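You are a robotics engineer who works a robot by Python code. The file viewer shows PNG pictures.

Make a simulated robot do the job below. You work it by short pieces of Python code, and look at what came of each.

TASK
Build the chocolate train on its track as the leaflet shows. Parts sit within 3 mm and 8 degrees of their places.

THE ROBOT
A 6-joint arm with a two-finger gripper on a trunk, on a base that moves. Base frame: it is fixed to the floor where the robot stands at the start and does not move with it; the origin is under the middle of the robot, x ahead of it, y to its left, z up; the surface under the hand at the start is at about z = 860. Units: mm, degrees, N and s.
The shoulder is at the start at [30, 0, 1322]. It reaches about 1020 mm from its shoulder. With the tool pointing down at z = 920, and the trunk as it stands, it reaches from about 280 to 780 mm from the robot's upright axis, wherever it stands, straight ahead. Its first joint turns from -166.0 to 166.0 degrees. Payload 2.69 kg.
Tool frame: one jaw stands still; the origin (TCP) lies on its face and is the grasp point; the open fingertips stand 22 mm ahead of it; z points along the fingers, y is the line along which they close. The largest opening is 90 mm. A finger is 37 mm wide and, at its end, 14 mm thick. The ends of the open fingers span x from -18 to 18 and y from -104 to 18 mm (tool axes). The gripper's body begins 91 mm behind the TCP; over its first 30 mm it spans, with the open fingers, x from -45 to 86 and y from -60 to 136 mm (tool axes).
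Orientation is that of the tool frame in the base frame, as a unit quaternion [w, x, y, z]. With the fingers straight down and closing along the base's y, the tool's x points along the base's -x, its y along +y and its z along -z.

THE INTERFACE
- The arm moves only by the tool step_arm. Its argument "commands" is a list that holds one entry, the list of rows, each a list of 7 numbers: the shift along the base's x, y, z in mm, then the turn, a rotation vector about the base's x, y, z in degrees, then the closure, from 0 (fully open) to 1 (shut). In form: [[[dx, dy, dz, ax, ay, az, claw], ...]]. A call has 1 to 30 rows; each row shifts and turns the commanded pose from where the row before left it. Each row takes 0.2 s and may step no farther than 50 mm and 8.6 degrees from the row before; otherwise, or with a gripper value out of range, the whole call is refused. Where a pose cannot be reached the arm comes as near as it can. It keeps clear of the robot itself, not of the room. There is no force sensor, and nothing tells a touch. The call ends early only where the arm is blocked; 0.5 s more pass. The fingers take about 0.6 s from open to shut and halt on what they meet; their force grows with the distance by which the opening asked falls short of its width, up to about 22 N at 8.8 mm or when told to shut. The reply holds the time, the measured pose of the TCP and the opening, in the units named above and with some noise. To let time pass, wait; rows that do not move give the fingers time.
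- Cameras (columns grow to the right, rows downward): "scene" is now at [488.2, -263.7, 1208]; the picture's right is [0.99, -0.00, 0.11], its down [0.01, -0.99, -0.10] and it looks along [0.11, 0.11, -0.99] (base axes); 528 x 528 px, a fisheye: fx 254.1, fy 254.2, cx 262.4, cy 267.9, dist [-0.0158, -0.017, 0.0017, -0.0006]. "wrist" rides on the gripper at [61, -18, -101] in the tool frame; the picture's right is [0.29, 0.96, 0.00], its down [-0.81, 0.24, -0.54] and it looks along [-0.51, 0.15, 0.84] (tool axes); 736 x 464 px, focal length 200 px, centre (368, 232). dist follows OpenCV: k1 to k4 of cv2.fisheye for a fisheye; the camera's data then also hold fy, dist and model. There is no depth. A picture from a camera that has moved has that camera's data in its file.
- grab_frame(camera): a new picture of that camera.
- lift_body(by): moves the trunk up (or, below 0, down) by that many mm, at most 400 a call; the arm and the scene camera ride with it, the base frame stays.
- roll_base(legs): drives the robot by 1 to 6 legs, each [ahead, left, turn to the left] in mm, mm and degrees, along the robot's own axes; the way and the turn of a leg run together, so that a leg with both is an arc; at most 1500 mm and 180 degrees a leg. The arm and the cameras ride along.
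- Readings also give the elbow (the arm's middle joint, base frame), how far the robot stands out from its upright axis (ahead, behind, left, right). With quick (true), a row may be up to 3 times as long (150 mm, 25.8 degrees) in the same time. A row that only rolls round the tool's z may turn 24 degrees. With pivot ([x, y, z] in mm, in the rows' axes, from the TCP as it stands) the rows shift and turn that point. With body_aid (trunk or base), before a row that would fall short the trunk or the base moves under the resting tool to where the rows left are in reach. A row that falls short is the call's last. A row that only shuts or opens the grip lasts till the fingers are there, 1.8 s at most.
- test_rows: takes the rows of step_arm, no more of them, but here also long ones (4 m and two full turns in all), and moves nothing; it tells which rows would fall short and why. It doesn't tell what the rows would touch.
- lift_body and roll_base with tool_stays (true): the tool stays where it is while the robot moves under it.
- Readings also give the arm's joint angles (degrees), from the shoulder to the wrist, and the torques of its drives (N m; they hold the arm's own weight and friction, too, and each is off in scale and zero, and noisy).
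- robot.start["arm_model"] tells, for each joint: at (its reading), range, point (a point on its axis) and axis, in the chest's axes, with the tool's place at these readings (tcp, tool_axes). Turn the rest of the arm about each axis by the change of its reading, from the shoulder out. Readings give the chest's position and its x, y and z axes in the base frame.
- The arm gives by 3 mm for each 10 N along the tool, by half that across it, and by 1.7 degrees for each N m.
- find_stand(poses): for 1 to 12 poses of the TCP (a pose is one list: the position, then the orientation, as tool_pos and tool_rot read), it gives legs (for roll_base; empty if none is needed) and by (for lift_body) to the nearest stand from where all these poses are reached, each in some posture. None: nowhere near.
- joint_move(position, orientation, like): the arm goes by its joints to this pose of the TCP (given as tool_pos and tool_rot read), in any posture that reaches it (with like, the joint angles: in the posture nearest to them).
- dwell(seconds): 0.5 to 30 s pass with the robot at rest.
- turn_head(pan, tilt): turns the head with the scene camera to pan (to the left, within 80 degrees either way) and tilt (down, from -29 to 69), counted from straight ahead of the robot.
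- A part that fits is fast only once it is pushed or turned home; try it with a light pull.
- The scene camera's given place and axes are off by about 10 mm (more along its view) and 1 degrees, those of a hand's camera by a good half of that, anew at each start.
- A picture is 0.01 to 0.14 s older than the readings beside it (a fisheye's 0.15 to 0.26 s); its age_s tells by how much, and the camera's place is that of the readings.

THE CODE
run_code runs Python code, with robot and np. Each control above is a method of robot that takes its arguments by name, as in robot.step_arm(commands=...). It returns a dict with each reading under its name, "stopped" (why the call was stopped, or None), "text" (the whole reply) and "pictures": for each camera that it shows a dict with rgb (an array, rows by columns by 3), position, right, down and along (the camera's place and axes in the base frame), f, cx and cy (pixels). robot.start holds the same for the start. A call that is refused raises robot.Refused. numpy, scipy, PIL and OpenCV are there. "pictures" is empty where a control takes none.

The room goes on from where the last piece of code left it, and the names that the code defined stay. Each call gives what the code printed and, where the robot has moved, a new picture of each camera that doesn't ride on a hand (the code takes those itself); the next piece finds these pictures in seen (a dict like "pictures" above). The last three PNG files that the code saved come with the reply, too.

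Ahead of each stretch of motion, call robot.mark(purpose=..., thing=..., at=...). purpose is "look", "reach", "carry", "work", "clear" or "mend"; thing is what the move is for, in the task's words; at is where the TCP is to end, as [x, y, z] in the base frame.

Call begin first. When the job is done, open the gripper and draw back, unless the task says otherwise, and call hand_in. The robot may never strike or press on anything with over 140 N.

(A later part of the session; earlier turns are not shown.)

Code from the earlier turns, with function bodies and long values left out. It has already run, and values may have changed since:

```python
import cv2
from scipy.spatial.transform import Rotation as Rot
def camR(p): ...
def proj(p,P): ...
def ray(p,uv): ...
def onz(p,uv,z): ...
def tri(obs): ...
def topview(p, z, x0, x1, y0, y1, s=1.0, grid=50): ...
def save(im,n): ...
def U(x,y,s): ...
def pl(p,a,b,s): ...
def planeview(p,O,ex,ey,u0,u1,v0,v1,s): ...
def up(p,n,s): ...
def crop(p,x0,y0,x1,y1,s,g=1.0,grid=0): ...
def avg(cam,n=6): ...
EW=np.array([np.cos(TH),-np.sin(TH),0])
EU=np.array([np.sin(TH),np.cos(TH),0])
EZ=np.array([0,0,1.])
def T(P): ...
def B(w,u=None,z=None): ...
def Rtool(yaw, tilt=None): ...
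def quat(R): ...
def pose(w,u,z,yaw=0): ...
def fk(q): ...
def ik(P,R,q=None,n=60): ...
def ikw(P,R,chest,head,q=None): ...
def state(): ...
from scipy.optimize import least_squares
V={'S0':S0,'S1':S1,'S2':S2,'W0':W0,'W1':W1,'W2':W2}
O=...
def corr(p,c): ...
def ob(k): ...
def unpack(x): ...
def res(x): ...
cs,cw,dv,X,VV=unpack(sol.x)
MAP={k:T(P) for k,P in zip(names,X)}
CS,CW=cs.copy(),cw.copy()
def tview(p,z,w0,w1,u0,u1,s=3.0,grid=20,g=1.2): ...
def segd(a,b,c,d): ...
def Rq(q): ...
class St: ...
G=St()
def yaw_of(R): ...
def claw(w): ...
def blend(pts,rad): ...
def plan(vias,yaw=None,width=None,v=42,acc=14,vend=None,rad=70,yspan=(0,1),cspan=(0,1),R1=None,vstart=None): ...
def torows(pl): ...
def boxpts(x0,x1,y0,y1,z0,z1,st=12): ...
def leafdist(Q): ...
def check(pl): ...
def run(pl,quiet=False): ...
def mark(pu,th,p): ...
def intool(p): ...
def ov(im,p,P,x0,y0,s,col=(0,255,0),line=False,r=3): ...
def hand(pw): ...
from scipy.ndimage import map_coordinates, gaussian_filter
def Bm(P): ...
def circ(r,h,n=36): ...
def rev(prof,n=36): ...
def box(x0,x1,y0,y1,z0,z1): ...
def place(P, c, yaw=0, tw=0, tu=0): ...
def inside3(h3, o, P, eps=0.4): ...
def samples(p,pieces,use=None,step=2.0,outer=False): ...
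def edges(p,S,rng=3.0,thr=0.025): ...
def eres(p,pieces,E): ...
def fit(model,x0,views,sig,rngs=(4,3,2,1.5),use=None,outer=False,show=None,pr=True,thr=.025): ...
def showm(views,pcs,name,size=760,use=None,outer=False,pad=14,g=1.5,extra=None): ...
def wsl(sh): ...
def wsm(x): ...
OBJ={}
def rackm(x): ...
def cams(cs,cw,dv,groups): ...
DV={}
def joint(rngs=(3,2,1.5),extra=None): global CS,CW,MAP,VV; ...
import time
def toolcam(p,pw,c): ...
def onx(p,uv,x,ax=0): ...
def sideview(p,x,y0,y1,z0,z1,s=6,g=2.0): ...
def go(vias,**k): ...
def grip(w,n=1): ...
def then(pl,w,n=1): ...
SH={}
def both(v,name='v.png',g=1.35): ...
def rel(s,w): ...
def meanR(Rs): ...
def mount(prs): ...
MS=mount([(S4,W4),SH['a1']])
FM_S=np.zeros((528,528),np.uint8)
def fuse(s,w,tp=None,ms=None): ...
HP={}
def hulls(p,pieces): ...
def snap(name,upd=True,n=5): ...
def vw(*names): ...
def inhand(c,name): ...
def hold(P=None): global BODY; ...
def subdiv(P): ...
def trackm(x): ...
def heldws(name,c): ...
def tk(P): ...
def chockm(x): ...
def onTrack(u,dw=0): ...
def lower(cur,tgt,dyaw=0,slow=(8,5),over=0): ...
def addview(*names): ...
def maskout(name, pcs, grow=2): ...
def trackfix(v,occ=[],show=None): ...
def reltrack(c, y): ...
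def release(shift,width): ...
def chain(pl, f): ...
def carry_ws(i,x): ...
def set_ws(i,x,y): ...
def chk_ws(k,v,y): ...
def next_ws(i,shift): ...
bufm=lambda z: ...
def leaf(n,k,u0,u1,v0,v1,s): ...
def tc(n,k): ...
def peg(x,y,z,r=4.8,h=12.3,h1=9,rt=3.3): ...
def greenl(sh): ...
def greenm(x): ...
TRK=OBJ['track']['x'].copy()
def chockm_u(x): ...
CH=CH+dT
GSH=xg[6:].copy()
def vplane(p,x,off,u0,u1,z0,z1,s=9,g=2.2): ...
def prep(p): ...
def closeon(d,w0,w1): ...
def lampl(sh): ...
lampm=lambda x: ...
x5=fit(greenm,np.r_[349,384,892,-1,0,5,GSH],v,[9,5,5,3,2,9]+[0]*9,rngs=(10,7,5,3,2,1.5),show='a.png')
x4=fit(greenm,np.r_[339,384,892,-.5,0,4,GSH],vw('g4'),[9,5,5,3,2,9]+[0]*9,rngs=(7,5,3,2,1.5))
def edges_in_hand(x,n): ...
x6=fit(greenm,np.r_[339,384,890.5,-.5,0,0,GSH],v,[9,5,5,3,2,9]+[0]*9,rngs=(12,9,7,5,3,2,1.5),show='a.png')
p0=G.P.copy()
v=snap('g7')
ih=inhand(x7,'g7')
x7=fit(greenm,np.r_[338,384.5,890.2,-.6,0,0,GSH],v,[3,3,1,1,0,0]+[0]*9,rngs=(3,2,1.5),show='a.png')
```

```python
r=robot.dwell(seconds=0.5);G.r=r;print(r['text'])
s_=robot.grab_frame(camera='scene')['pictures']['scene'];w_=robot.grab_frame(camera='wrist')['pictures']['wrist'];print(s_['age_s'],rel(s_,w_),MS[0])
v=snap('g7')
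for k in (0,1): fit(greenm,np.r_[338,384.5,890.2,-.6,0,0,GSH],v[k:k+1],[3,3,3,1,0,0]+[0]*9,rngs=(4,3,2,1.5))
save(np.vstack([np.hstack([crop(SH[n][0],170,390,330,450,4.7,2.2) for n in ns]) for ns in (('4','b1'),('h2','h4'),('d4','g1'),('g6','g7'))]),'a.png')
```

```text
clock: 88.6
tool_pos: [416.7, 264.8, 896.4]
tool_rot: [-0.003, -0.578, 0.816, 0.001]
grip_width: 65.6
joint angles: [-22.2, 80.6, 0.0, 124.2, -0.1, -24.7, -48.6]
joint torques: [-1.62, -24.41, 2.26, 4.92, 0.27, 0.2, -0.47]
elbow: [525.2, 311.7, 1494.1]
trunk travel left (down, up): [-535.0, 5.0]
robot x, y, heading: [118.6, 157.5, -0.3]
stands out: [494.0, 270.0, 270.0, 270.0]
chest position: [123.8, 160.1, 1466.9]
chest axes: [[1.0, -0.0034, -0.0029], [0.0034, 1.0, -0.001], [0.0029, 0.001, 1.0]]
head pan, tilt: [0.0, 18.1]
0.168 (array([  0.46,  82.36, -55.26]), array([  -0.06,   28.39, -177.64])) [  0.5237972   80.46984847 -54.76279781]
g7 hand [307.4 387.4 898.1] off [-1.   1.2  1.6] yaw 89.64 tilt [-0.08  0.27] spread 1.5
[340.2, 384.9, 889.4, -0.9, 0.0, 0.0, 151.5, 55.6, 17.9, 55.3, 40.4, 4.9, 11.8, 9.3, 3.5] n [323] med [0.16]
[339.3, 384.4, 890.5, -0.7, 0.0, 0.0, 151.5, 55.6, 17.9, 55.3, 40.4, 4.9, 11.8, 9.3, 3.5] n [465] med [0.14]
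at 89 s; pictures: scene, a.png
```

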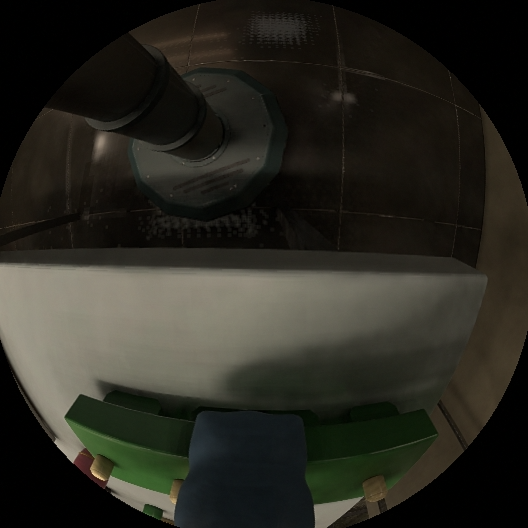

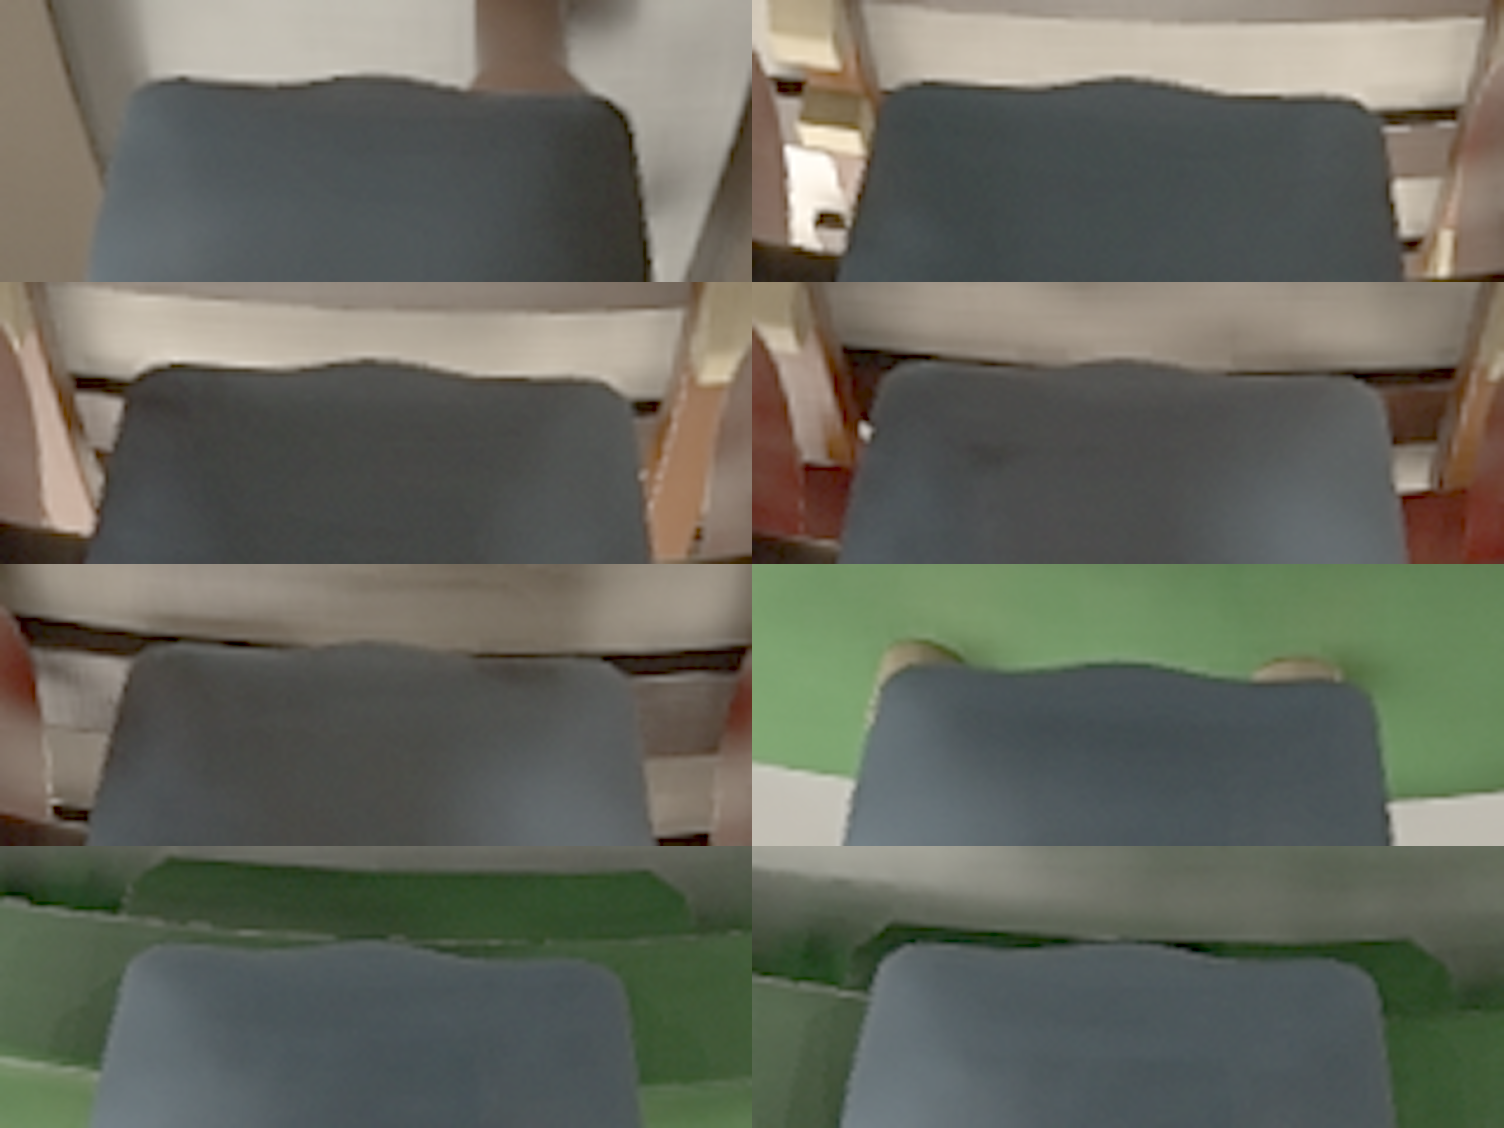

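```python
PIV=np.array([0,88.5,-163.])
def headmount(d):
    Rd=Rot.from_rotvec(np.radians([d[0],d[1],0])).as_matrix();return PIV+Rd@(MS[0]-PIV),MS[1]@Rd.T
def headcam(p,d):
    m=headmount(d);q=dict(p);q['position']=m[0];q['right'],q['down'],q['along']=m[1];return corr(q,CS)
_ref=SH['4'][0]
_a=np.array([[x_,407.5] for x_ in range(204,298,3)]+[[195-(y_-415)*.2,y_] for y_ in range(415,448,3)]+[[305+(y_-418)*.1,y_] for y_ in range(418,450,3)],float)
_n=np.array([[0,-1.]]*32+[[-1,-.2]]*11+[[1,-.1]]*11);_n/=np.linalg.norm(_n,axis=1)[:,None]
_S=np.c_[np.zeros((len(_a),4)),_a,_n];_S,_t,_=edges(_ref,_S,4,.01)
FOUT=onx(headcam(_ref,[0,0]),_t,14,1);FN=_S[:,6:8]
def headfit(p):
    best=None
    for d0 in(-.6,-.3,0,.3,.6):
        d=np.array([d0,0.])
        for rg in(2.5,1.5):
            S=np.c_[np.arange(len(FOUT)),np.zeros((len(FOUT),3)),proj(headcam(p,d),FOUT),FN];S2,t,w=edges(p,S,rg,.012);i=S2[:,0].astype(int)
            f=lambda d:np.r_[np.sum((proj(headcam(p,d),FOUT[i])-t)*FN[i],1)/.3,d/1.]
            d=least_squares(f,d,loss='cauchy').x
        sc=np.sum(np.abs(f(d)[:-2])<1.5)
        if best is None or sc>best[0]: best=(sc,d)
    return best[1],best[0]
def rehead(name):
    P,R=HP[name];p=SH[name][0];d,sc=headfit(p);m=headmount(d);p['position']=P+R@m[0];p['right'],p['down'],p['along']=m[1]@R.T;return d.round(2),sc
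for n in('4','a1','b1','b2','h1','h2','h4','d4','g1','g2','g4','g6','g7'): print(n,*rehead(n))
def snap(name,upd=True,n=5,wait=True):
    if wait: G.r=robot.dwell(seconds=0.5)
    w=avg('wrist',n);s=avg('scene',n);d,sc=headfit(prep(s))
    if sc<20: d=G.hd
    G.hd=d;m=headmount(d);P,R,o,Ps=fuse(s,w,G.r['tool_pos'],m);o[0]['bad']=o[0]['bad']|FM_S
    if upd: G.off=P-G.P
    SH[name]=o;HP[name]=(P,R);G.H=(P,R)
    print(name,'hand',T(P).round(1),'off',T(P-G.P).round(1),'yaw %.2f'%yaw_of(R),'tilt',T(np.degrees(Rot.from_matrix(R@Rtool(yaw_of(R)).T).as_rotvec())).round(2)[:2],'spread %.1f'%np.abs(np.array(Ps)-P).max(),'head',d.round(2),sc)
    return vw(name)
G.hd=np.zeros(2)
v=vw('g7')
for k in (0,1): fit(greenm,np.r_[338,384.5,890.2,-.6,0,0,GSH],v[k:k+1],[3,3,3,1,0,0]+[0]*9,rngs=(4,3,2,1.5))
x7=fit(greenm,np.r_[339,384.5,890.2,-.6,0,0,GSH],v,[3,3,3,1,0,0]+[0]*9,rngs=(3,2,1.5));ih=inhand(x7,'g7');print(ih)
assert 6<ih[2]<9.6 and -35<ih[1]<-29
mark('reach','green chassis',(310,387,898));closeon(B(max(0,-ih[1]-29.3),0,0),60,48)
v=snap('g8',wait=False);both(v)
x8=fit(greenm,x7,v,[5,5,5,3,2,5]+[0]*9,rngs=(5,3,2,1.5),show='a.png');edges_in_hand(x8,'g8')
```

```text
4 [-0.01  0.  ] 54
a1 [-0.05 -0.01] 44
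b1 [-0.05  0.  ] 49
b2 [-0.05  0.01] 51
h1 [-0.07  0.01] 48
h2 [-0.07  0.01] 48
h4 [-0.02  0.01] 39
d4 [-0.05  0.01] 43
g1 [-0.53 -0.11] 39
g2 [-0.49 -0.08] 48
g4 [-0.49 -0.09] 44
g6 [-0.49 -0.08] 51
g7 [-0.5  -0.08] 47
[338.8, 385.1, 888.3, -1.0, 0.0, 0.0, 151.5, 55.6, 17.9, 55.3, 40.4, 4.9, 11.8, 9.3, 3.5] n [320] med [0.2]
[339.3, 384.4, 890.5, -0.7, 0.0, 0.0, 151.5, 55.6, 17.9, 55.3, 40.4, 4.9, 11.8, 9.3, 3.5] n [465] med [0.14]
[339.5, 384.3, 889.3, -0.8, 0.0, 0.0, 151.5, 55.6, 17.9, 55.3, 40.4, 4.9, 11.8, 9.3, 3.5] n [198, 464] med [0.52, 0.22]
[  2.89870257 -32.09968587   8.58512983]
t 89.6 cmd [311.2 386.2 896.5] meas-cmd [-1.7  1.5  0.3] rot [-0.28  0.2  -0.34] grip 56.9 q [-21.8, 80.5, 0.0, 124.0, 0.1, -24.4, -49.2] tq [-1.26, -24.12, 2.35, 5.3, 0.15, 0.16, -0.37] chest [123.8, 160.0, 1466.9]
g8 hand [310.2 388.1 898.3] off [-1.   1.8  1.8] yaw 89.68 tilt [-0.17 -0.06] spread 0.6 head [-0.49 -0.08] 49
[339.5, 384.7, 888.7, -0.8, 0.3, 0.0, 151.5, 55.6, 17.9, 55.3, 40.4, 4.9, 11.8, 9.3, 3.5] n [300, 427] med [0.32, 0.32]
g8 [[-1.6, 9.6], [-57.1, 9.7], [-57.1, 27.6], [-1.5, 27.5], [-53.2, 39.5], [-5.4, 39.4]] z [888.7 888.7 870.8 870.8 858.9 858.9]
at 90 s; pictures: scene, v.png, a.png
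```

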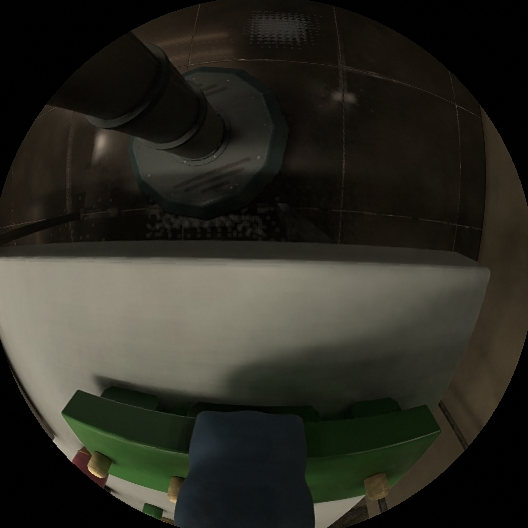

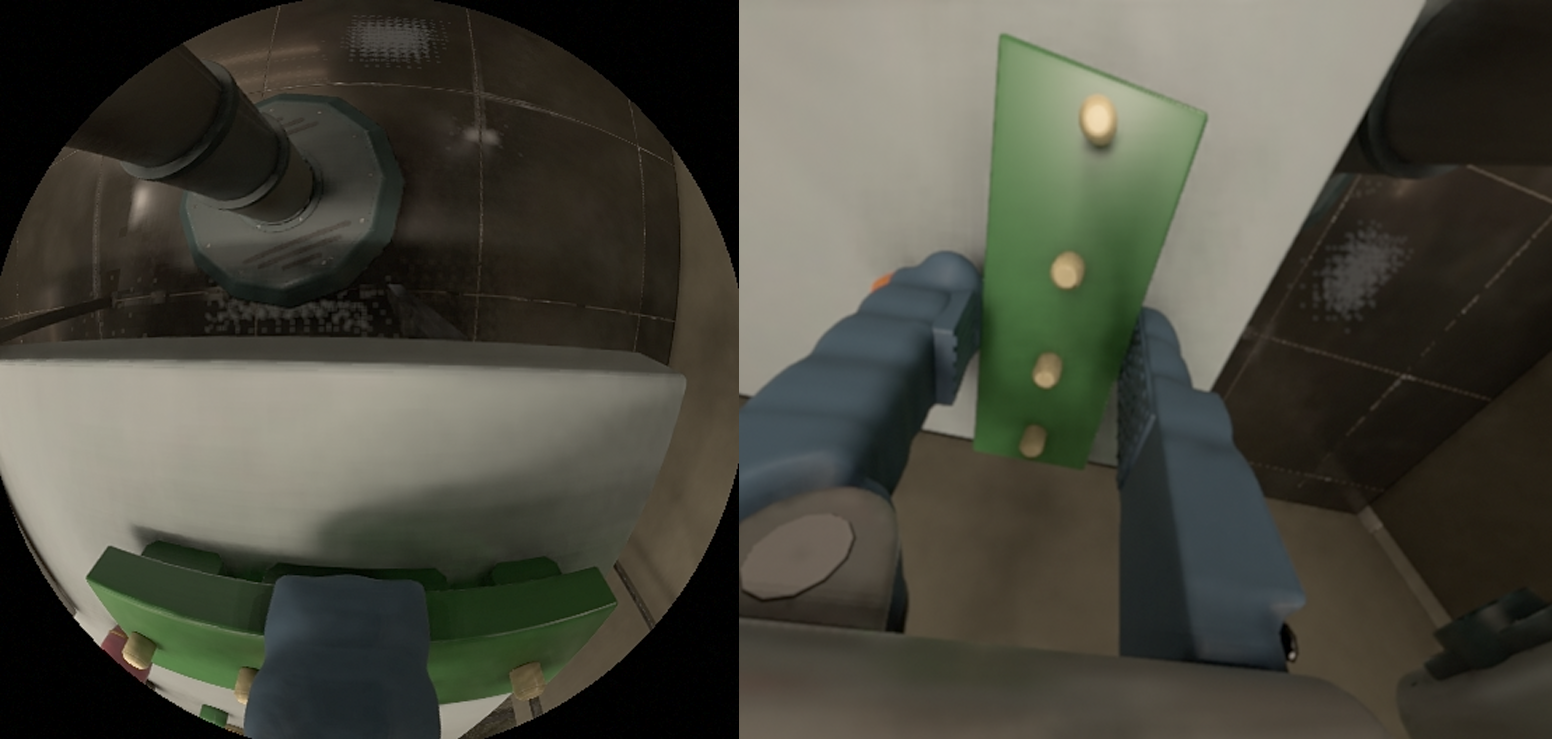

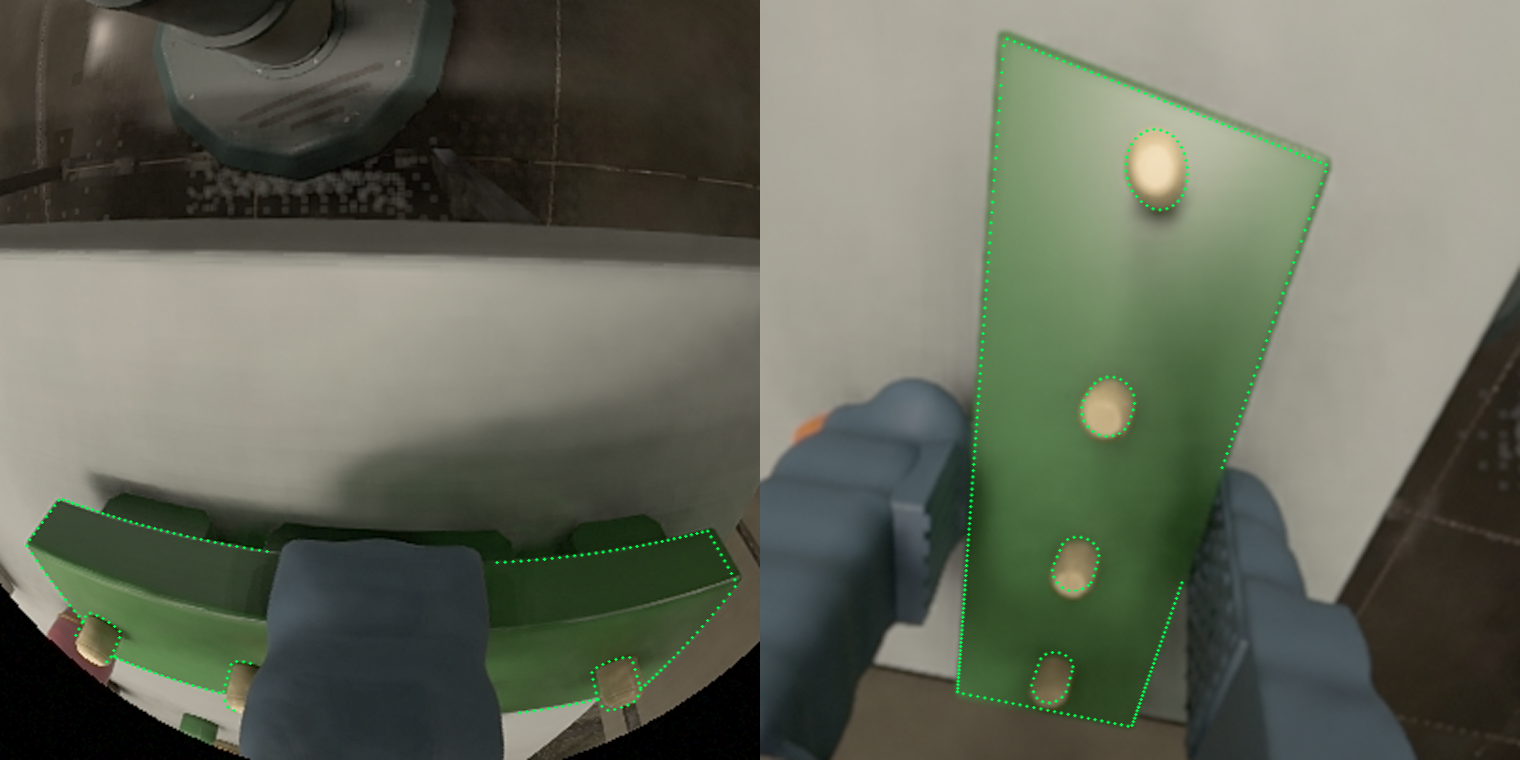

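```python
rehead('a2');rehead('g1')
SH['h1m'][0].update({k:SH['h1'][0][k] for k in('position','right','down','along')})
for n in('b1','b2'): V['S'+n].update({k:SH[n][0][k] for k in('position','right','down','along')})
addview('g1','g7','g8','a2')
SETTLED={'0','1','2','4','a2','g7','g8'}
def gname(n): return n[1:] if n[1:] in SETTLED else n
def cams(cs,cw,dv,groups):
    VV={}
    for n,p in V.items():
        q=corr(prep(p),cs if n[0]=='S' else cw);d=dv[groups.index(n[1:])]
        q['position']=q['position']+d[:3]
        if n[1:] not in SETTLED: q['position']=q['position']+d[6:9]*(1 if n[0]=='S' else .25)
        R=camR(q)@Rot.from_rotvec(np.radians(d[3:6])).as_matrix().T;q['right'],q['down'],q['along']=R;VV[n]=q
    return VV
def joint(rngs=(3,1.5),ties=()):
    global CS,CW,VV,MAP
    groups=sorted({n[1:] for n in V});ng=len(groups);names=list(O)
    dv=np.array([np.r_[DV.get(g,np.zeros(6)),0,0,0][:9] for g in groups]);VV=cams(CS,CW,dv,groups)
    X=np.array([tri([(VV[v],uv) for v,uv in ob(k)])[0] for k in names])
    on=list(OBJ);sz=np.cumsum([0]+[len(OBJ[k]['x']) for k in on]);xo0=np.concatenate([OBJ[k]['x'] for k in on]);sg=np.maximum(np.concatenate([OBJ[k]['sig'] for k in on]),1e-3)
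    x=np.r_[CS,CW,dv.ravel(),X.ravel(),xo0];a=12+9*ng;b=a+X.size
    byv={v:[(i,U(*O[k][v],3 if v[0]=='S' else 2)) for i,k in enumerate(names) if v in O[k]] for v in V}
    for rg in rngs:
        VV=cams(x[:6],x[6:12],x[12:a].reshape(-1,9),groups);E={}
        for i,k in enumerate(on):
            o=OBJ[k];pcs=o['m'](x[b+sz[i]:b+sz[i+1]])
            for v in o['views']: E[k,v]=edges(VV[v],samples(VV[v],pcs,o['use'],step=3.,outer=o['outer']),rg)
        cache={};cc={};rc={}
        def f(x):
            key=x[:a].tobytes()
            if key not in cc: cc[key]=cams(x[:6],x[6:12],x[12:a].reshape(-1,9),groups)
            VV=cc[key];X=x[a:b].reshape(-1,3);r=[]
            for v,l in byv.items():
                if l: r.append(((proj(VV[v],X[[i for i,_ in l]])-np.array([u for _,u in l]))/.5).ravel())
            for i,k in enumerate(on):
                xx=x[b+sz[i]:b+sz[i+1]];key=(k,xx.tobytes())
                if key not in cache: cache[key]=OBJ[k]['m'](xx)
                for v in OBJ[k]['views']:
                    k2=(key,v,VV[v]['position'].tobytes(),VV[v]['along'].tobytes(),VV[v]['right'].tobytes())
                    if k2 not in rc: rc[k2]=eres(VV[v],cache[key],E[k,v])
                    r.append(rc[k2])
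            i=names.index;xo={k:x[b+sz[j]:b+sz[j+1]] for j,k in enumerate(on)}
            pr=np.r_[x[:6]/[8,8,16,1,1,1],x[6:12]/[4,4,6,.6,.6,.6],(x[12:a].reshape(-1,9)/[.5,.5,.5,.07,.07,.07,.4,.4,1.5]).ravel(),(x[b:]-xo0)/sg,(X[i('tFL'),2]-X[i('tBR'),2])/.3,(X[i('tFL'),2]-X[i('tBL'),2])/.3,(X[i('tFL'),2]-860)/6]
            r=np.concatenate(r);r=np.sign(r)*np.sqrt(np.log1p(r*r))
            return np.r_[r,pr,np.concatenate([[0]]+[(xo[k1][s1]-xo[k2][s2])/.02 for k1,s1,k2,s2 in ties])]
        s=least_squares(f,x,max_nfev=7,x_scale='jac');x=s.x
    CS,CW=x[:6].copy(),x[6:12].copy();VV=cams(CS,CW,x[12:a].reshape(-1,9),groups)
    for g,d in zip(groups,x[12:a].reshape(-1,9)): DV[g]=d.copy()
    MAP={k:T(P) for k,P in zip(names,x[a:b].reshape(-1,3))}
    for i,k in enumerate(on): OBJ[k]['x']=x[b+sz[i]:b+sz[i+1]].copy()
    sd=np.sqrt(np.diag(np.linalg.inv(s.jac.T@s.jac)))
    print('CS',CS.round(2),'+-',sd[:6].round(2));print('CW',CW.round(2),'+-',sd[6:12].round(2))
    for g,d in DV.items(): print(g,d.round(2))
    for k in on: pcs=OBJ[k]['m'](OBJ[k]['x']);print(k,OBJ[k]['x'][:15].round(2),{v:(len(E[k,v][0]),round(float(np.median(np.abs(eres(VV[v],pcs,E[k,v])))),2)) for v in OBJ[k]['views'] if len(E[k,v][0])})
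OBJ['green']['sig']=np.r_[9,9,9,2,0,0,2,2,2,2,2,1,.3,.5,.3]
for k,xx in(('g7',x7),('g8',x8)): OBJ[k]=dict(m=greenm,x=np.r_[xx[:2],889.5,xx[3],0,0,GSH],sig=OBJ['green']['sig'],views=['S'+k,'W'+k],use=None,outer=False)
OBJ['rack']['views']=['S2','S3','S4','W4','Sa1','Wa1','Sa2','Wa2']
sl=[2]+list(range(6,15))
t0=time.time();joint(rngs=(4,2.5,1.5),ties=[('green',sl,'g7',sl),('green',sl,'g8',sl)]);print(time.time()-t0);print({k:MAP[k].round(1).tolist() for k in('tFL','tBL','stand')})
```

```text
CS [ 3.88 -2.63 24.54  0.24  0.32  1.13] +- [0.47 0.42 0.5  0.04 0.03 0.05]
CW [-2.83 -1.65 -1.14  0.87  0.41 -0.58] +- [0.41 0.49 0.44 0.03 0.04 0.04]
0 [ 0.45 -0.26 -0.02 -0.01 -0.05  0.   -0.    0.    0.  ]
1 [-0.1   0.03 -0.01  0.06 -0.01  0.02  0.    0.   -0.  ]
2 [ 0.28  0.38 -0.34  0.01 -0.08  0.11 -0.   -0.   -0.  ]
3 [ 0.5  -1.04 -0.09  0.03 -0.05 -0.02  0.32 -0.66 -0.8 ]
4 [-0.   -0.4  -0.09  0.1  -0.08  0.09 -0.    0.   -0.  ]
a1 [-0.41  0.17  0.04  0.04  0.09  0.04 -0.64  0.37  0.43]
b1 [ 0.02  0.51  0.18  0.    0.   -0.01  0.1  -0.11 -0.74]
b2 [-0.19  0.38  0.07  0.03 -0.04 -0.06  0.42 -0.34  0.38]
g1 [-0.15 -0.1  -0.75 -0.13 -0.02  0.03 -0.04  0.14  1.05]
h1m [ 0.02 -0.15  0.19  0.03 -0.08 -0.03  0.02 -0.5  -0.4 ]
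a2 [-0.41  0.5   0.22  0.02 -0.01 -0.01 -0.   -0.    0.  ]
g7 [-0.   -0.    0.54 -0.07 -0.15 -0.09  0.   -0.    0.  ]
g8 [-0.   -0.    0.12 -0.07 -0.12 -0.08  0.   -0.    0.  ]
rack [  5.8   29.93   4.37  23.3   45.67  19.8  749.5  122.6  888.6   -0.57 749.97 186.21 888.67  -0.62 750.68] {'S2': (378, 0.2), 'S3': (1035, 0.15), 'S4': (916, 0.14), 'W4': (574, 0.26), 'Sa1': (1067, 0.19), 'Wa1': (888, 0.27), 'Sa2': (1022, 0.17), 'Wa2': (829, 0.28)}
track [355.43 176.85 888.71  -0.52  40.77   6.68   7.29  54.7   13.47   2.64  34.51  14.56] {'Sb1': (523, 0.14), 'Wb1': (1093, 0.19), 'Sb2': (413, 0.19), 'Wb2': (1042, 0.16), 'S0': (819, 0.17), 'W0': (924, 0.32), 'S2': (595, 0.14), 'Sh1m': (593, 0.16), 'Wh1m': (1230, 0.17), 'Sg1': (70, 0.26)}
green [338.21 384.14 887.64  -0.61   0.    -0.   153.64  56.75  17.65  55.84  40.83   4.91  12.     9.36   3.75] {'Sg1': (217, 0.2), 'Wg1': (241, 0.17), 'Wb1': (194, 0.17), 'Wb2': (224, 0.18), 'Wh1m': (196, 0.17), 'S2': (82, 0.23), 'W2': (96, 0.17)}
g7 [340.52 384.84 887.64  -0.86   0.     0.   153.64  56.76  17.65  55.84  40.83   4.91  12.     9.36   3.75] {'Sg7': (215, 0.21), 'Wg7': (316, 0.15)}
g8 [340.52 385.35 887.64  -0.72  -0.    -0.   153.63  56.76  17.65  55.84  40.83   4.91  12.     9.36   3.75] {'Sg8': (228, 0.18), 'Wg8': (305, 0.16)}
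73.85431265830994
{'tFL': [254.5, 486.2, 858.1], 'tBL': [830.9, 481.5, 858.0], 'stand': [664.3, 156.9, 859.4]}
at 90 s; pictures: none, as the robot has not moved
```

```python
dT=OBJ['track']['x'][1]-TRK[1];CH=CH+dT;TRK=OBJ['track']['x'].copy();WSH=OBJ['rack']['x'][:6].copy();GSH=OBJ['green']['x'][6:].copy();ZT=858.3;print(CH)
def edges_in_hand(x,n):
    P,R=HP[n];h=GSH[1]/2;C=place(np.array([[-h,3,0],[h,3,0]]),x[:3],x[3],x[4],x[5]);print(n,((C-P)@R).round(1).tolist(),'z',C[:,2].round(1))
for n,x0 in(('g2',np.r_[338,385,888,-.5,0,0]),('g3',np.r_[338,384,888,-.5,0,0]),('g4',x4[:6]-[0,0,2,0,0,0]),('g5',x5[:6]-[0,0,2,0,0,0]),('g6',np.r_[338.5,385,888,-.5,0,0]),('g8',np.r_[340.5,385,888,-.7,0,0])):
    xx=fit(greenm,np.r_[x0,GSH],vw(n)[1:] if n in('g3','g5') else vw(n),[3,3,3,1,1,3]+[0]*9,rngs=(5,3,2,1.5),pr=False);print(xx[:6].round(1),end=' ');edges_in_hand(xx,n)
x8=xx
x=fit(wsm,np.r_[752,123,888,-1,0,WSH],vw('a2'),[3,3,3,2,2]+[0]*6,pr=False);print(inhand(x,'a2'))
save(np.vstack([vplane(VV['Sg1'],OBJ['green']['x'],o,-85,85,-40,8) for o in(-28.4,-24)]),'a.png')
```

```text
[ 122.51870493   69.90278505   18.51036044  -93.89473767 -160.38730221]
[338.3 385.8 887.6  -0.6   0.1  -0.1] g2 [[-2.0, -1.6, 24.1], [-1.7, -58.4, 23.9]] z [887.5 887.6]
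[338.5 384.5 887.   -0.6  -0.1   0.6] g3 [[-1.4, -4.8, 16.5], [-1.2, -61.6, 16.8]] z [887.3 886.7]
[339.2 385.6 888.5  -0.4   0.1   2.6] g4 [[-2.0, -2.1, 17.2], [-2.0, -58.8, 20.5]] z [889.8 887.3]
[350.3 385.  889.7  -0.8  -0.1   3.8] g5 [[-1.2, -14.2, 10.4], [-0.8, -70.7, 15.3]] z [891.6 887.8]
[338.9 385.4 887.4  -0.7  -0.    0.5] g6 [[-1.8, -5.9, 20.9], [-1.4, -62.6, 21.3]] z [887.7 887.1]
[340.3 385.7 887.3  -0.6   0.    0.2] g8 [[-0.9, -1.7, 10.9], [-0.6, -58.5, 11.1]] z [887.4 887.2]
[ 2.01520361 -6.8692251  10.35443398]
at 90 s; pictures: a.png
```

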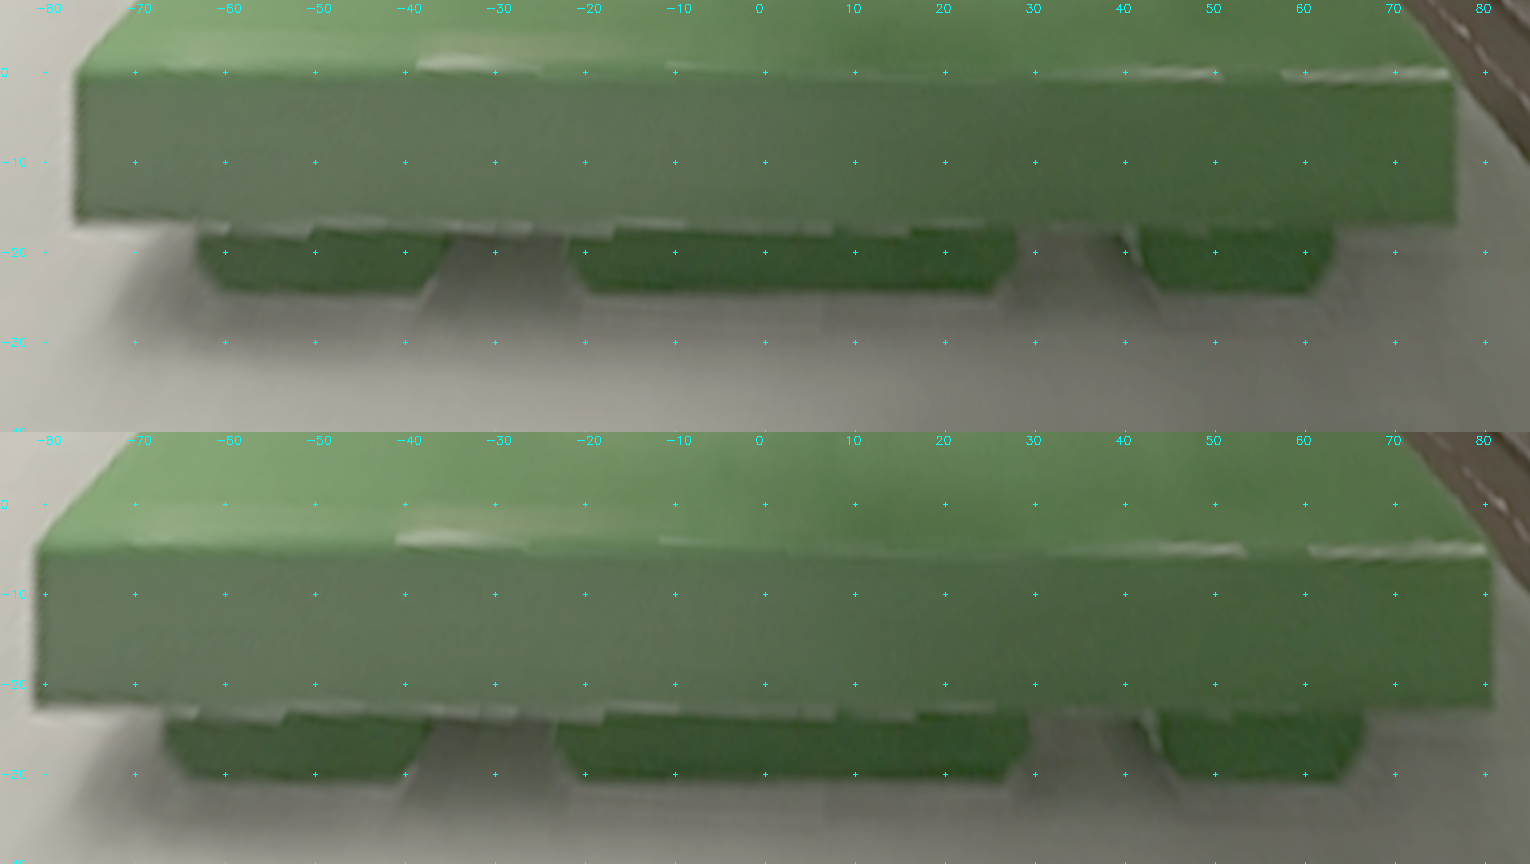

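```python
FO=onx(headcam(_ref,[0,0]),proj(headcam(_ref,[0,0]),FOUT),14,1);FOUT=onx(headcam(_ref,[0,0]),_t,14,1);print('finger x',FOUT[-22:-11,0].mean().round(1),FOUT[-11:,0].mean().round(1))
def Rpart(x): return np.c_[EW,EU,EZ]@Rot.from_rotvec(np.radians([x[4],x[5],0])).as_matrix()@Rot.from_rotvec([0,0,np.radians(x[3])]).as_matrix()
def grab(x,n): P,R=HP[n];return R.T@(B(*x[:3])-P),R.T@Rpart(x)
def posefrom(g,H):
    c=T(H[0]+H[1]@g[0]);M=np.c_[EW,EU,EZ].T@H[1]@g[1];yaw=np.degrees(np.arctan2(M[1,0]-M[0,1],M[0,0]+M[1,1]))
    t=np.degrees(Rot.from_matrix(M@Rot.from_rotvec([0,0,-np.radians(yaw)]).as_matrix()).as_rotvec());return np.r_[c,yaw,t[:2]]
def handfor(g,c,yawh): return T(B(*c)-Rtool(yawh)@g[0])
gg=grab(x8,'g8');P,R=HP['g8'];hold((np.vstack(greenm(x8)+[place(boxpts(-28,28,-76,76,-30,0),x8[:3],x8[3])])-P)@R)
UG=(CH[3]+CH[4])/2+3.0;ZDECK=TRK[2]+WSH[5]+WSH[0]+GSH[2];print(UG,ZDECK)
yh=TRK[3]+180-(x8[3]-yaw_of(R))-360;t=handfor(gg,np.r_[onTrack(UG),ZDECK+33],yh);print(t,yh)
h=T(G.H[0]);G.off=B(-1.5,.8,2)
pl_=go([(h[0],h[1],940),(h[0]+8,h[1]-25,1000),(385,150,1000),(t[0],t[1],1000),t],yaw=yh+.3,rad=[30,50,150,20],vstart=(12,6),yspan=(.1,.93),acc=10)
if check(pl_):
    mark('carry','green chassis',t-[0,0,25]);run(pl_);v=snap('g9');both(v)
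    x9=fit(greenm,np.r_[posefrom(gg,G.H),GSH],v,[3,3,3,2,3,3]+[0]*9,rngs=(5,3,2,1.5),show='a.png');print(grab(x9,'g9')[0].round(1),gg[0].round(1))
```

```text
finger x 15.7 -16.1
-124.14101993723993 931.9692236142794
[ 382.75397217 -126.46058673  975.99667772] -90.21753813882702
rows 41 hand-leaflet 39 arm axis-leaflet 250 ikerr 0.3 q end [ 67.  68. 110.  -3.   2.  45.] | every row is in reach
t 99.5 cmd [ 384.3 -127.3  974. ] meas-cmd [-1.6  2.9  1.3] rot [-0.03  0.16 -0.14] grip 56.9 q [66.7, 66.9, 0.0, 112.2, -7.6, 0.9, 49.8] tq [-1.24, -28.13, 2.33, 0.28, 0.3, 0.14, -0.43] chest [122.1, 155.3, 1465.4]
g9 hand [ 382.5 -125.2  976.6] off [-1.8  2.   2.6] yaw -90.14 tilt [-0.05  0.47] spread 0.9 head [-0.49 -0.08] 15
[352.4, -122.8, 964.5, 179.8, -0.5, 1.9, 153.6, 56.8, 17.7, 55.8, 40.8, 4.9, 12.0, 9.4, 3.7] n [289, 460] med [0.27, 0.3]
[  2.4 -30.   12.3] [  2.2 -30.1  11. ]
at 100 s; pictures: scene, v.png, a.png
```

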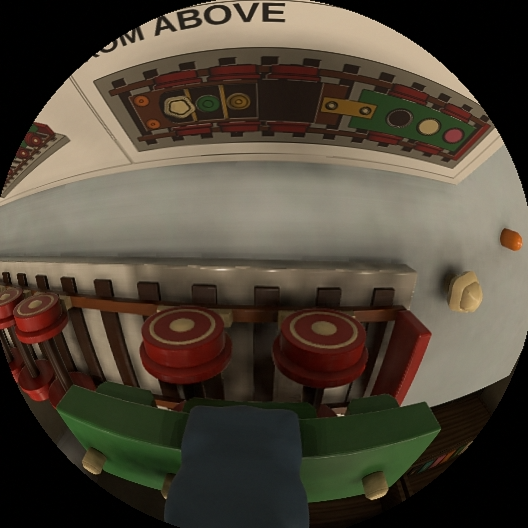

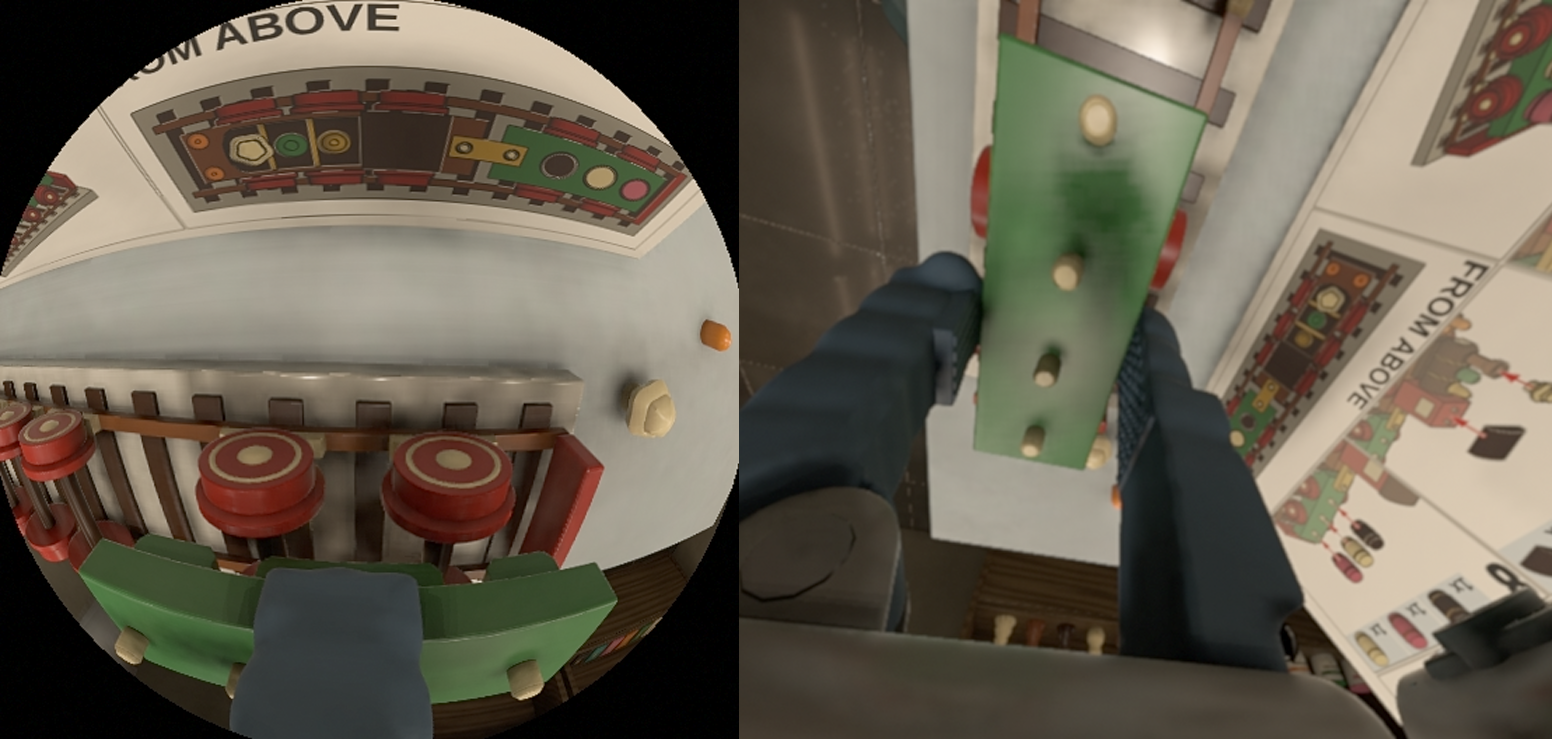

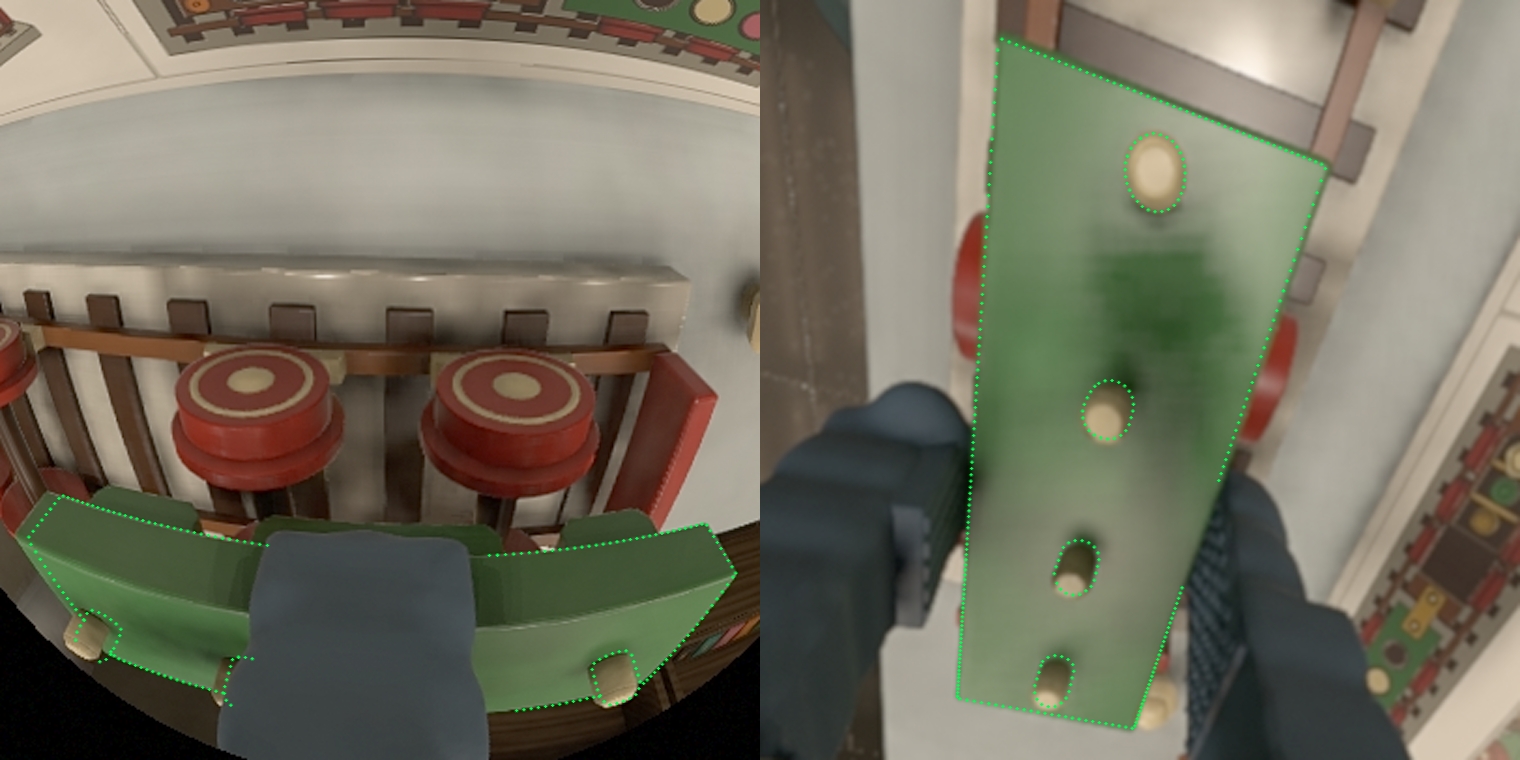

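```python
def headfit(p):
    # coarse search on the edge strength along the finger's outline, then refine
    best=(-1,None);lab=p['lab']
    for d0 in np.arange(-1.5,1.51,.12):
        for d1 in np.arange(-1.6,1.61,.12):
            a=proj(headcam(p,[d0,d1]),FOUT);qi=a-FN*1.2;qo=a+FN*1.2
            g=np.sqrt(sum((map_coordinates(lab[...,c],[qi[:,1],qi[:,0]],order=1)-map_coordinates(lab[...,c],[qo[:,1],qo[:,0]],order=1))**2 for c in range(3)))
            g=np.minimum(g,.06);sc=g[:-22].mean()+g[-22:].mean()
            if sc>best[0]: best=(sc,np.array([d0,d1]))
    d=best[1]
    for rg in(2,1.5):
        S=np.c_[np.arange(len(FOUT)),np.zeros((len(FOUT),3)),proj(headcam(p,d),FOUT),FN];S2,t,w=edges(p,S,rg,.012);i=S2[:,0].astype(int)
        f=lambda d:np.r_[np.sum((proj(headcam(p,d),FOUT[i])-t)*FN[i],1)/.3,d/2.]
        d=least_squares(f,d,loss='cauchy').x
    return d,int(np.sum(np.abs(f(d)[:-2])<1.5))
FM_S=cv2.dilate(FM_S,np.ones((5,15),np.uint8))
print(rehead('g9'));SH['g9'][0]['bad']=SH['g9'][0]['bad']|FM_S;v=vw('g9')
x9=fit(greenm,np.r_[posefrom(gg,G.H),GSH],v,[3,3,3,2,3,3]+[0]*9,rngs=(5,3,2,1.5));print(grab(x9,'g9')[0].round(1),gg[0].round(1))
def wsat(k,y=None,dw=0):
    y=TRK if y is None else y;return [place(P+[dw,CH[k]-TRK[1],WSH[5]],y[:3],y[3]) for P in wsl(WSH)]
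def basefix(v,occ=[],ks=range(5),show=None,rngs=(5,3,2,1.5)):
    m=lambda y:trackm(np.r_[y,TRK[4:]])+[P for k in ks for P in wsat(k,y)]+occ
    y=fit(m,TRK[:4],v,[3,3,3,.3],rngs=rngs,use=range(14+5*len(ks)),show=show,pr=False);print('track seen at',(y-TRK[:4]).round(2));return y
y=basefix(v,greenm(x9),show='a.png');print(reltrack(x9,y).round(1),'yaw',round(x9[3]-180-y[3],2))
for k in(3,4):
    xx=fit(lambda x:wsm(x)+greenm(x9),np.r_[onTrack(CH[k]),TRK[2]+WSH[5],TRK[3],0,WSH],v,[3,3,3,0,0]+[0]*6,use=range(5),pr=False);print(k,(reltrack(xx,y)-[0,CH[k],WSH[5]]).round(1))
```

```text
(array([ 0.07, -0.65]), 43)
[352.6, -122.9, 966.7, 179.5, -0.8, 1.0, 153.6, 56.8, 17.7, 55.8, 40.8, 4.9, 12.0, 9.4, 3.7] n [360, 464] med [0.17, 0.25]
[  2.2 -29.8  10.1] [  2.2 -30.1  11. ]
track seen at [-2.38  0.97  0.35 -0.13]
[   3.  -123.9   77.7] yaw 0.1
3 [ 0.2 -0.   0.2]
4 [1.7 0.5 1.3]
at 100 s; pictures: a.png
```

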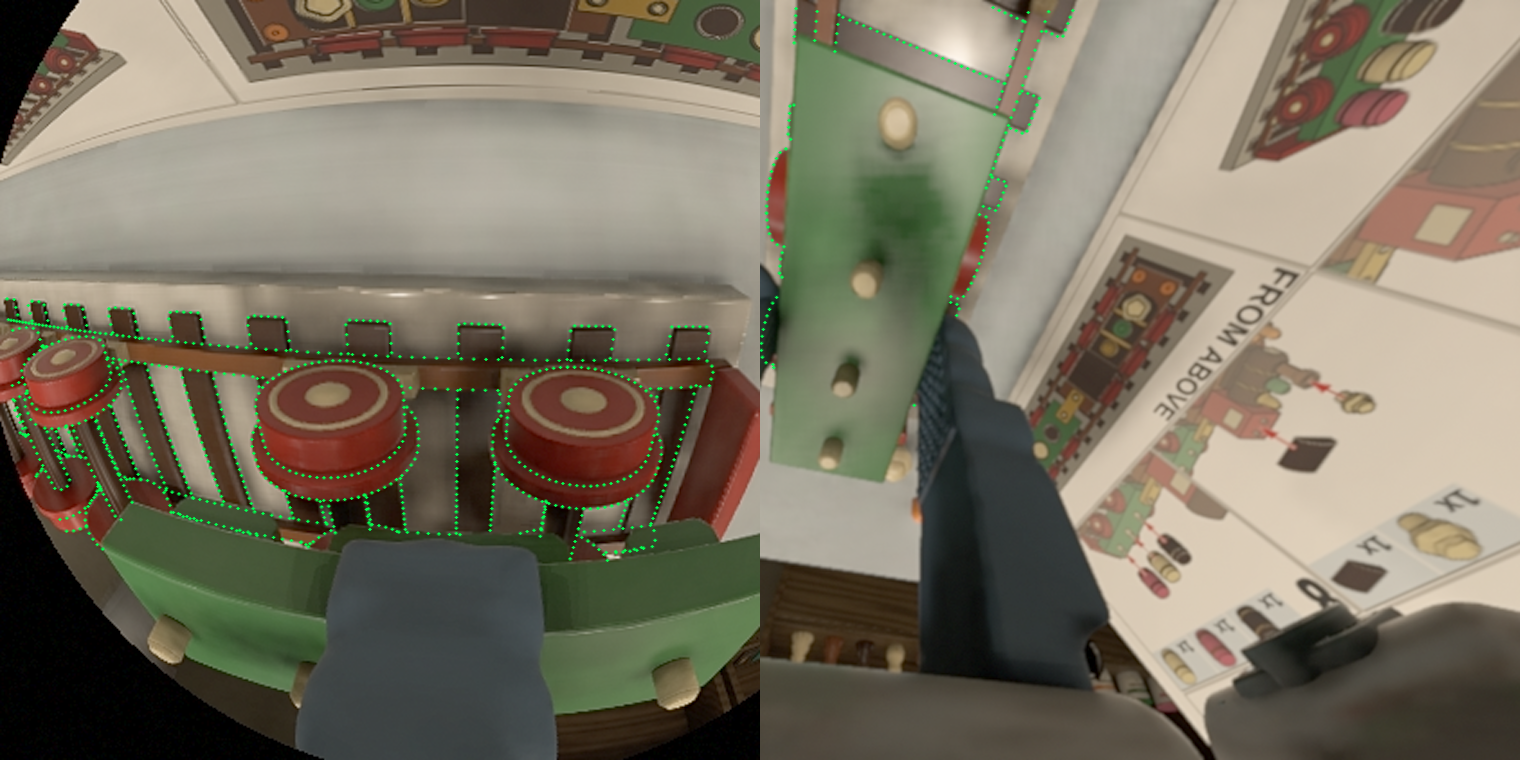

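```python
occ=greenm(x9)
for k in(0,1):
    for sg in([3,3,3,0],[3,3,0,0]):
        m=lambda y:trackm(np.r_[y,TRK[4:]])+[P for j in range(5) for P in wsat(j,y)]+occ
        yy=fit(m,TRK[:4]+[-2,1,0,0],v[k:k+1],sg,rngs=(5,3,2,1.5),use=range(39),pr=False);print(k,(yy-TRK[:4]).round(2))
    xx=fit(greenm,x9,v[k:k+1],[3,3,3,2,3,3]+[0]*9,rngs=(3,2,1.5))
showm(v[1:],trackm(np.r_[y,TRK[4:]])+wsat(3,y)+occ,'a.png',use=[7,8,9,14,15,16,17,18],size=1000)
print(G.r['text'])
```

```text
0 [-3.01  0.87  0.37  0.  ]
0 [-3.23  1.02  0.    0.  ]
[353.0, -122.7, 966.9, 179.5, -0.8, 0.8, 153.6, 56.8, 17.7, 55.8, 40.8, 4.9, 12.0, 9.4, 3.7] n [364] med [0.12]
1 [-2.7   1.65  0.58  0.  ]
1 [-2.78  1.77  0.    0.  ]
[352.6, -123.1, 966.3, 179.4, 0.1, 1.5, 153.6, 56.8, 17.7, 55.8, 40.8, 4.9, 12.0, 9.4, 3.7] n [465] med [0.18]
clock: 100.0
tool_pos: [321.2, -242.1, 975.2]
tool_rot: [-0.001, 0.815, 0.58, -0.001]
grip_width: 56.9
joint angles: [66.7, 66.9, 0.0, 112.2, -7.6, 0.9, 49.7]
joint torques: [-1.45, -28.73, 2.58, 0.28, 0.29, 0.22, -0.45]
elbow: [304.3, -199.0, 1588.8]
trunk travel left (down, up): [-535.0, 5.0]
robot x, y, heading: [118.5, 157.5, -0.3]
stands out: [329.0, 270.0, 270.0, 481.0]
chest position: [122.1, 155.2, 1465.4]
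chest axes: [[1.0, -0.0034, -0.0017], [0.0034, 1.0, 0.0029], [0.0017, -0.0029, 1.0]]
head pan, tilt: [0.0, 18.1]
at 100 s; pictures: a.png
```

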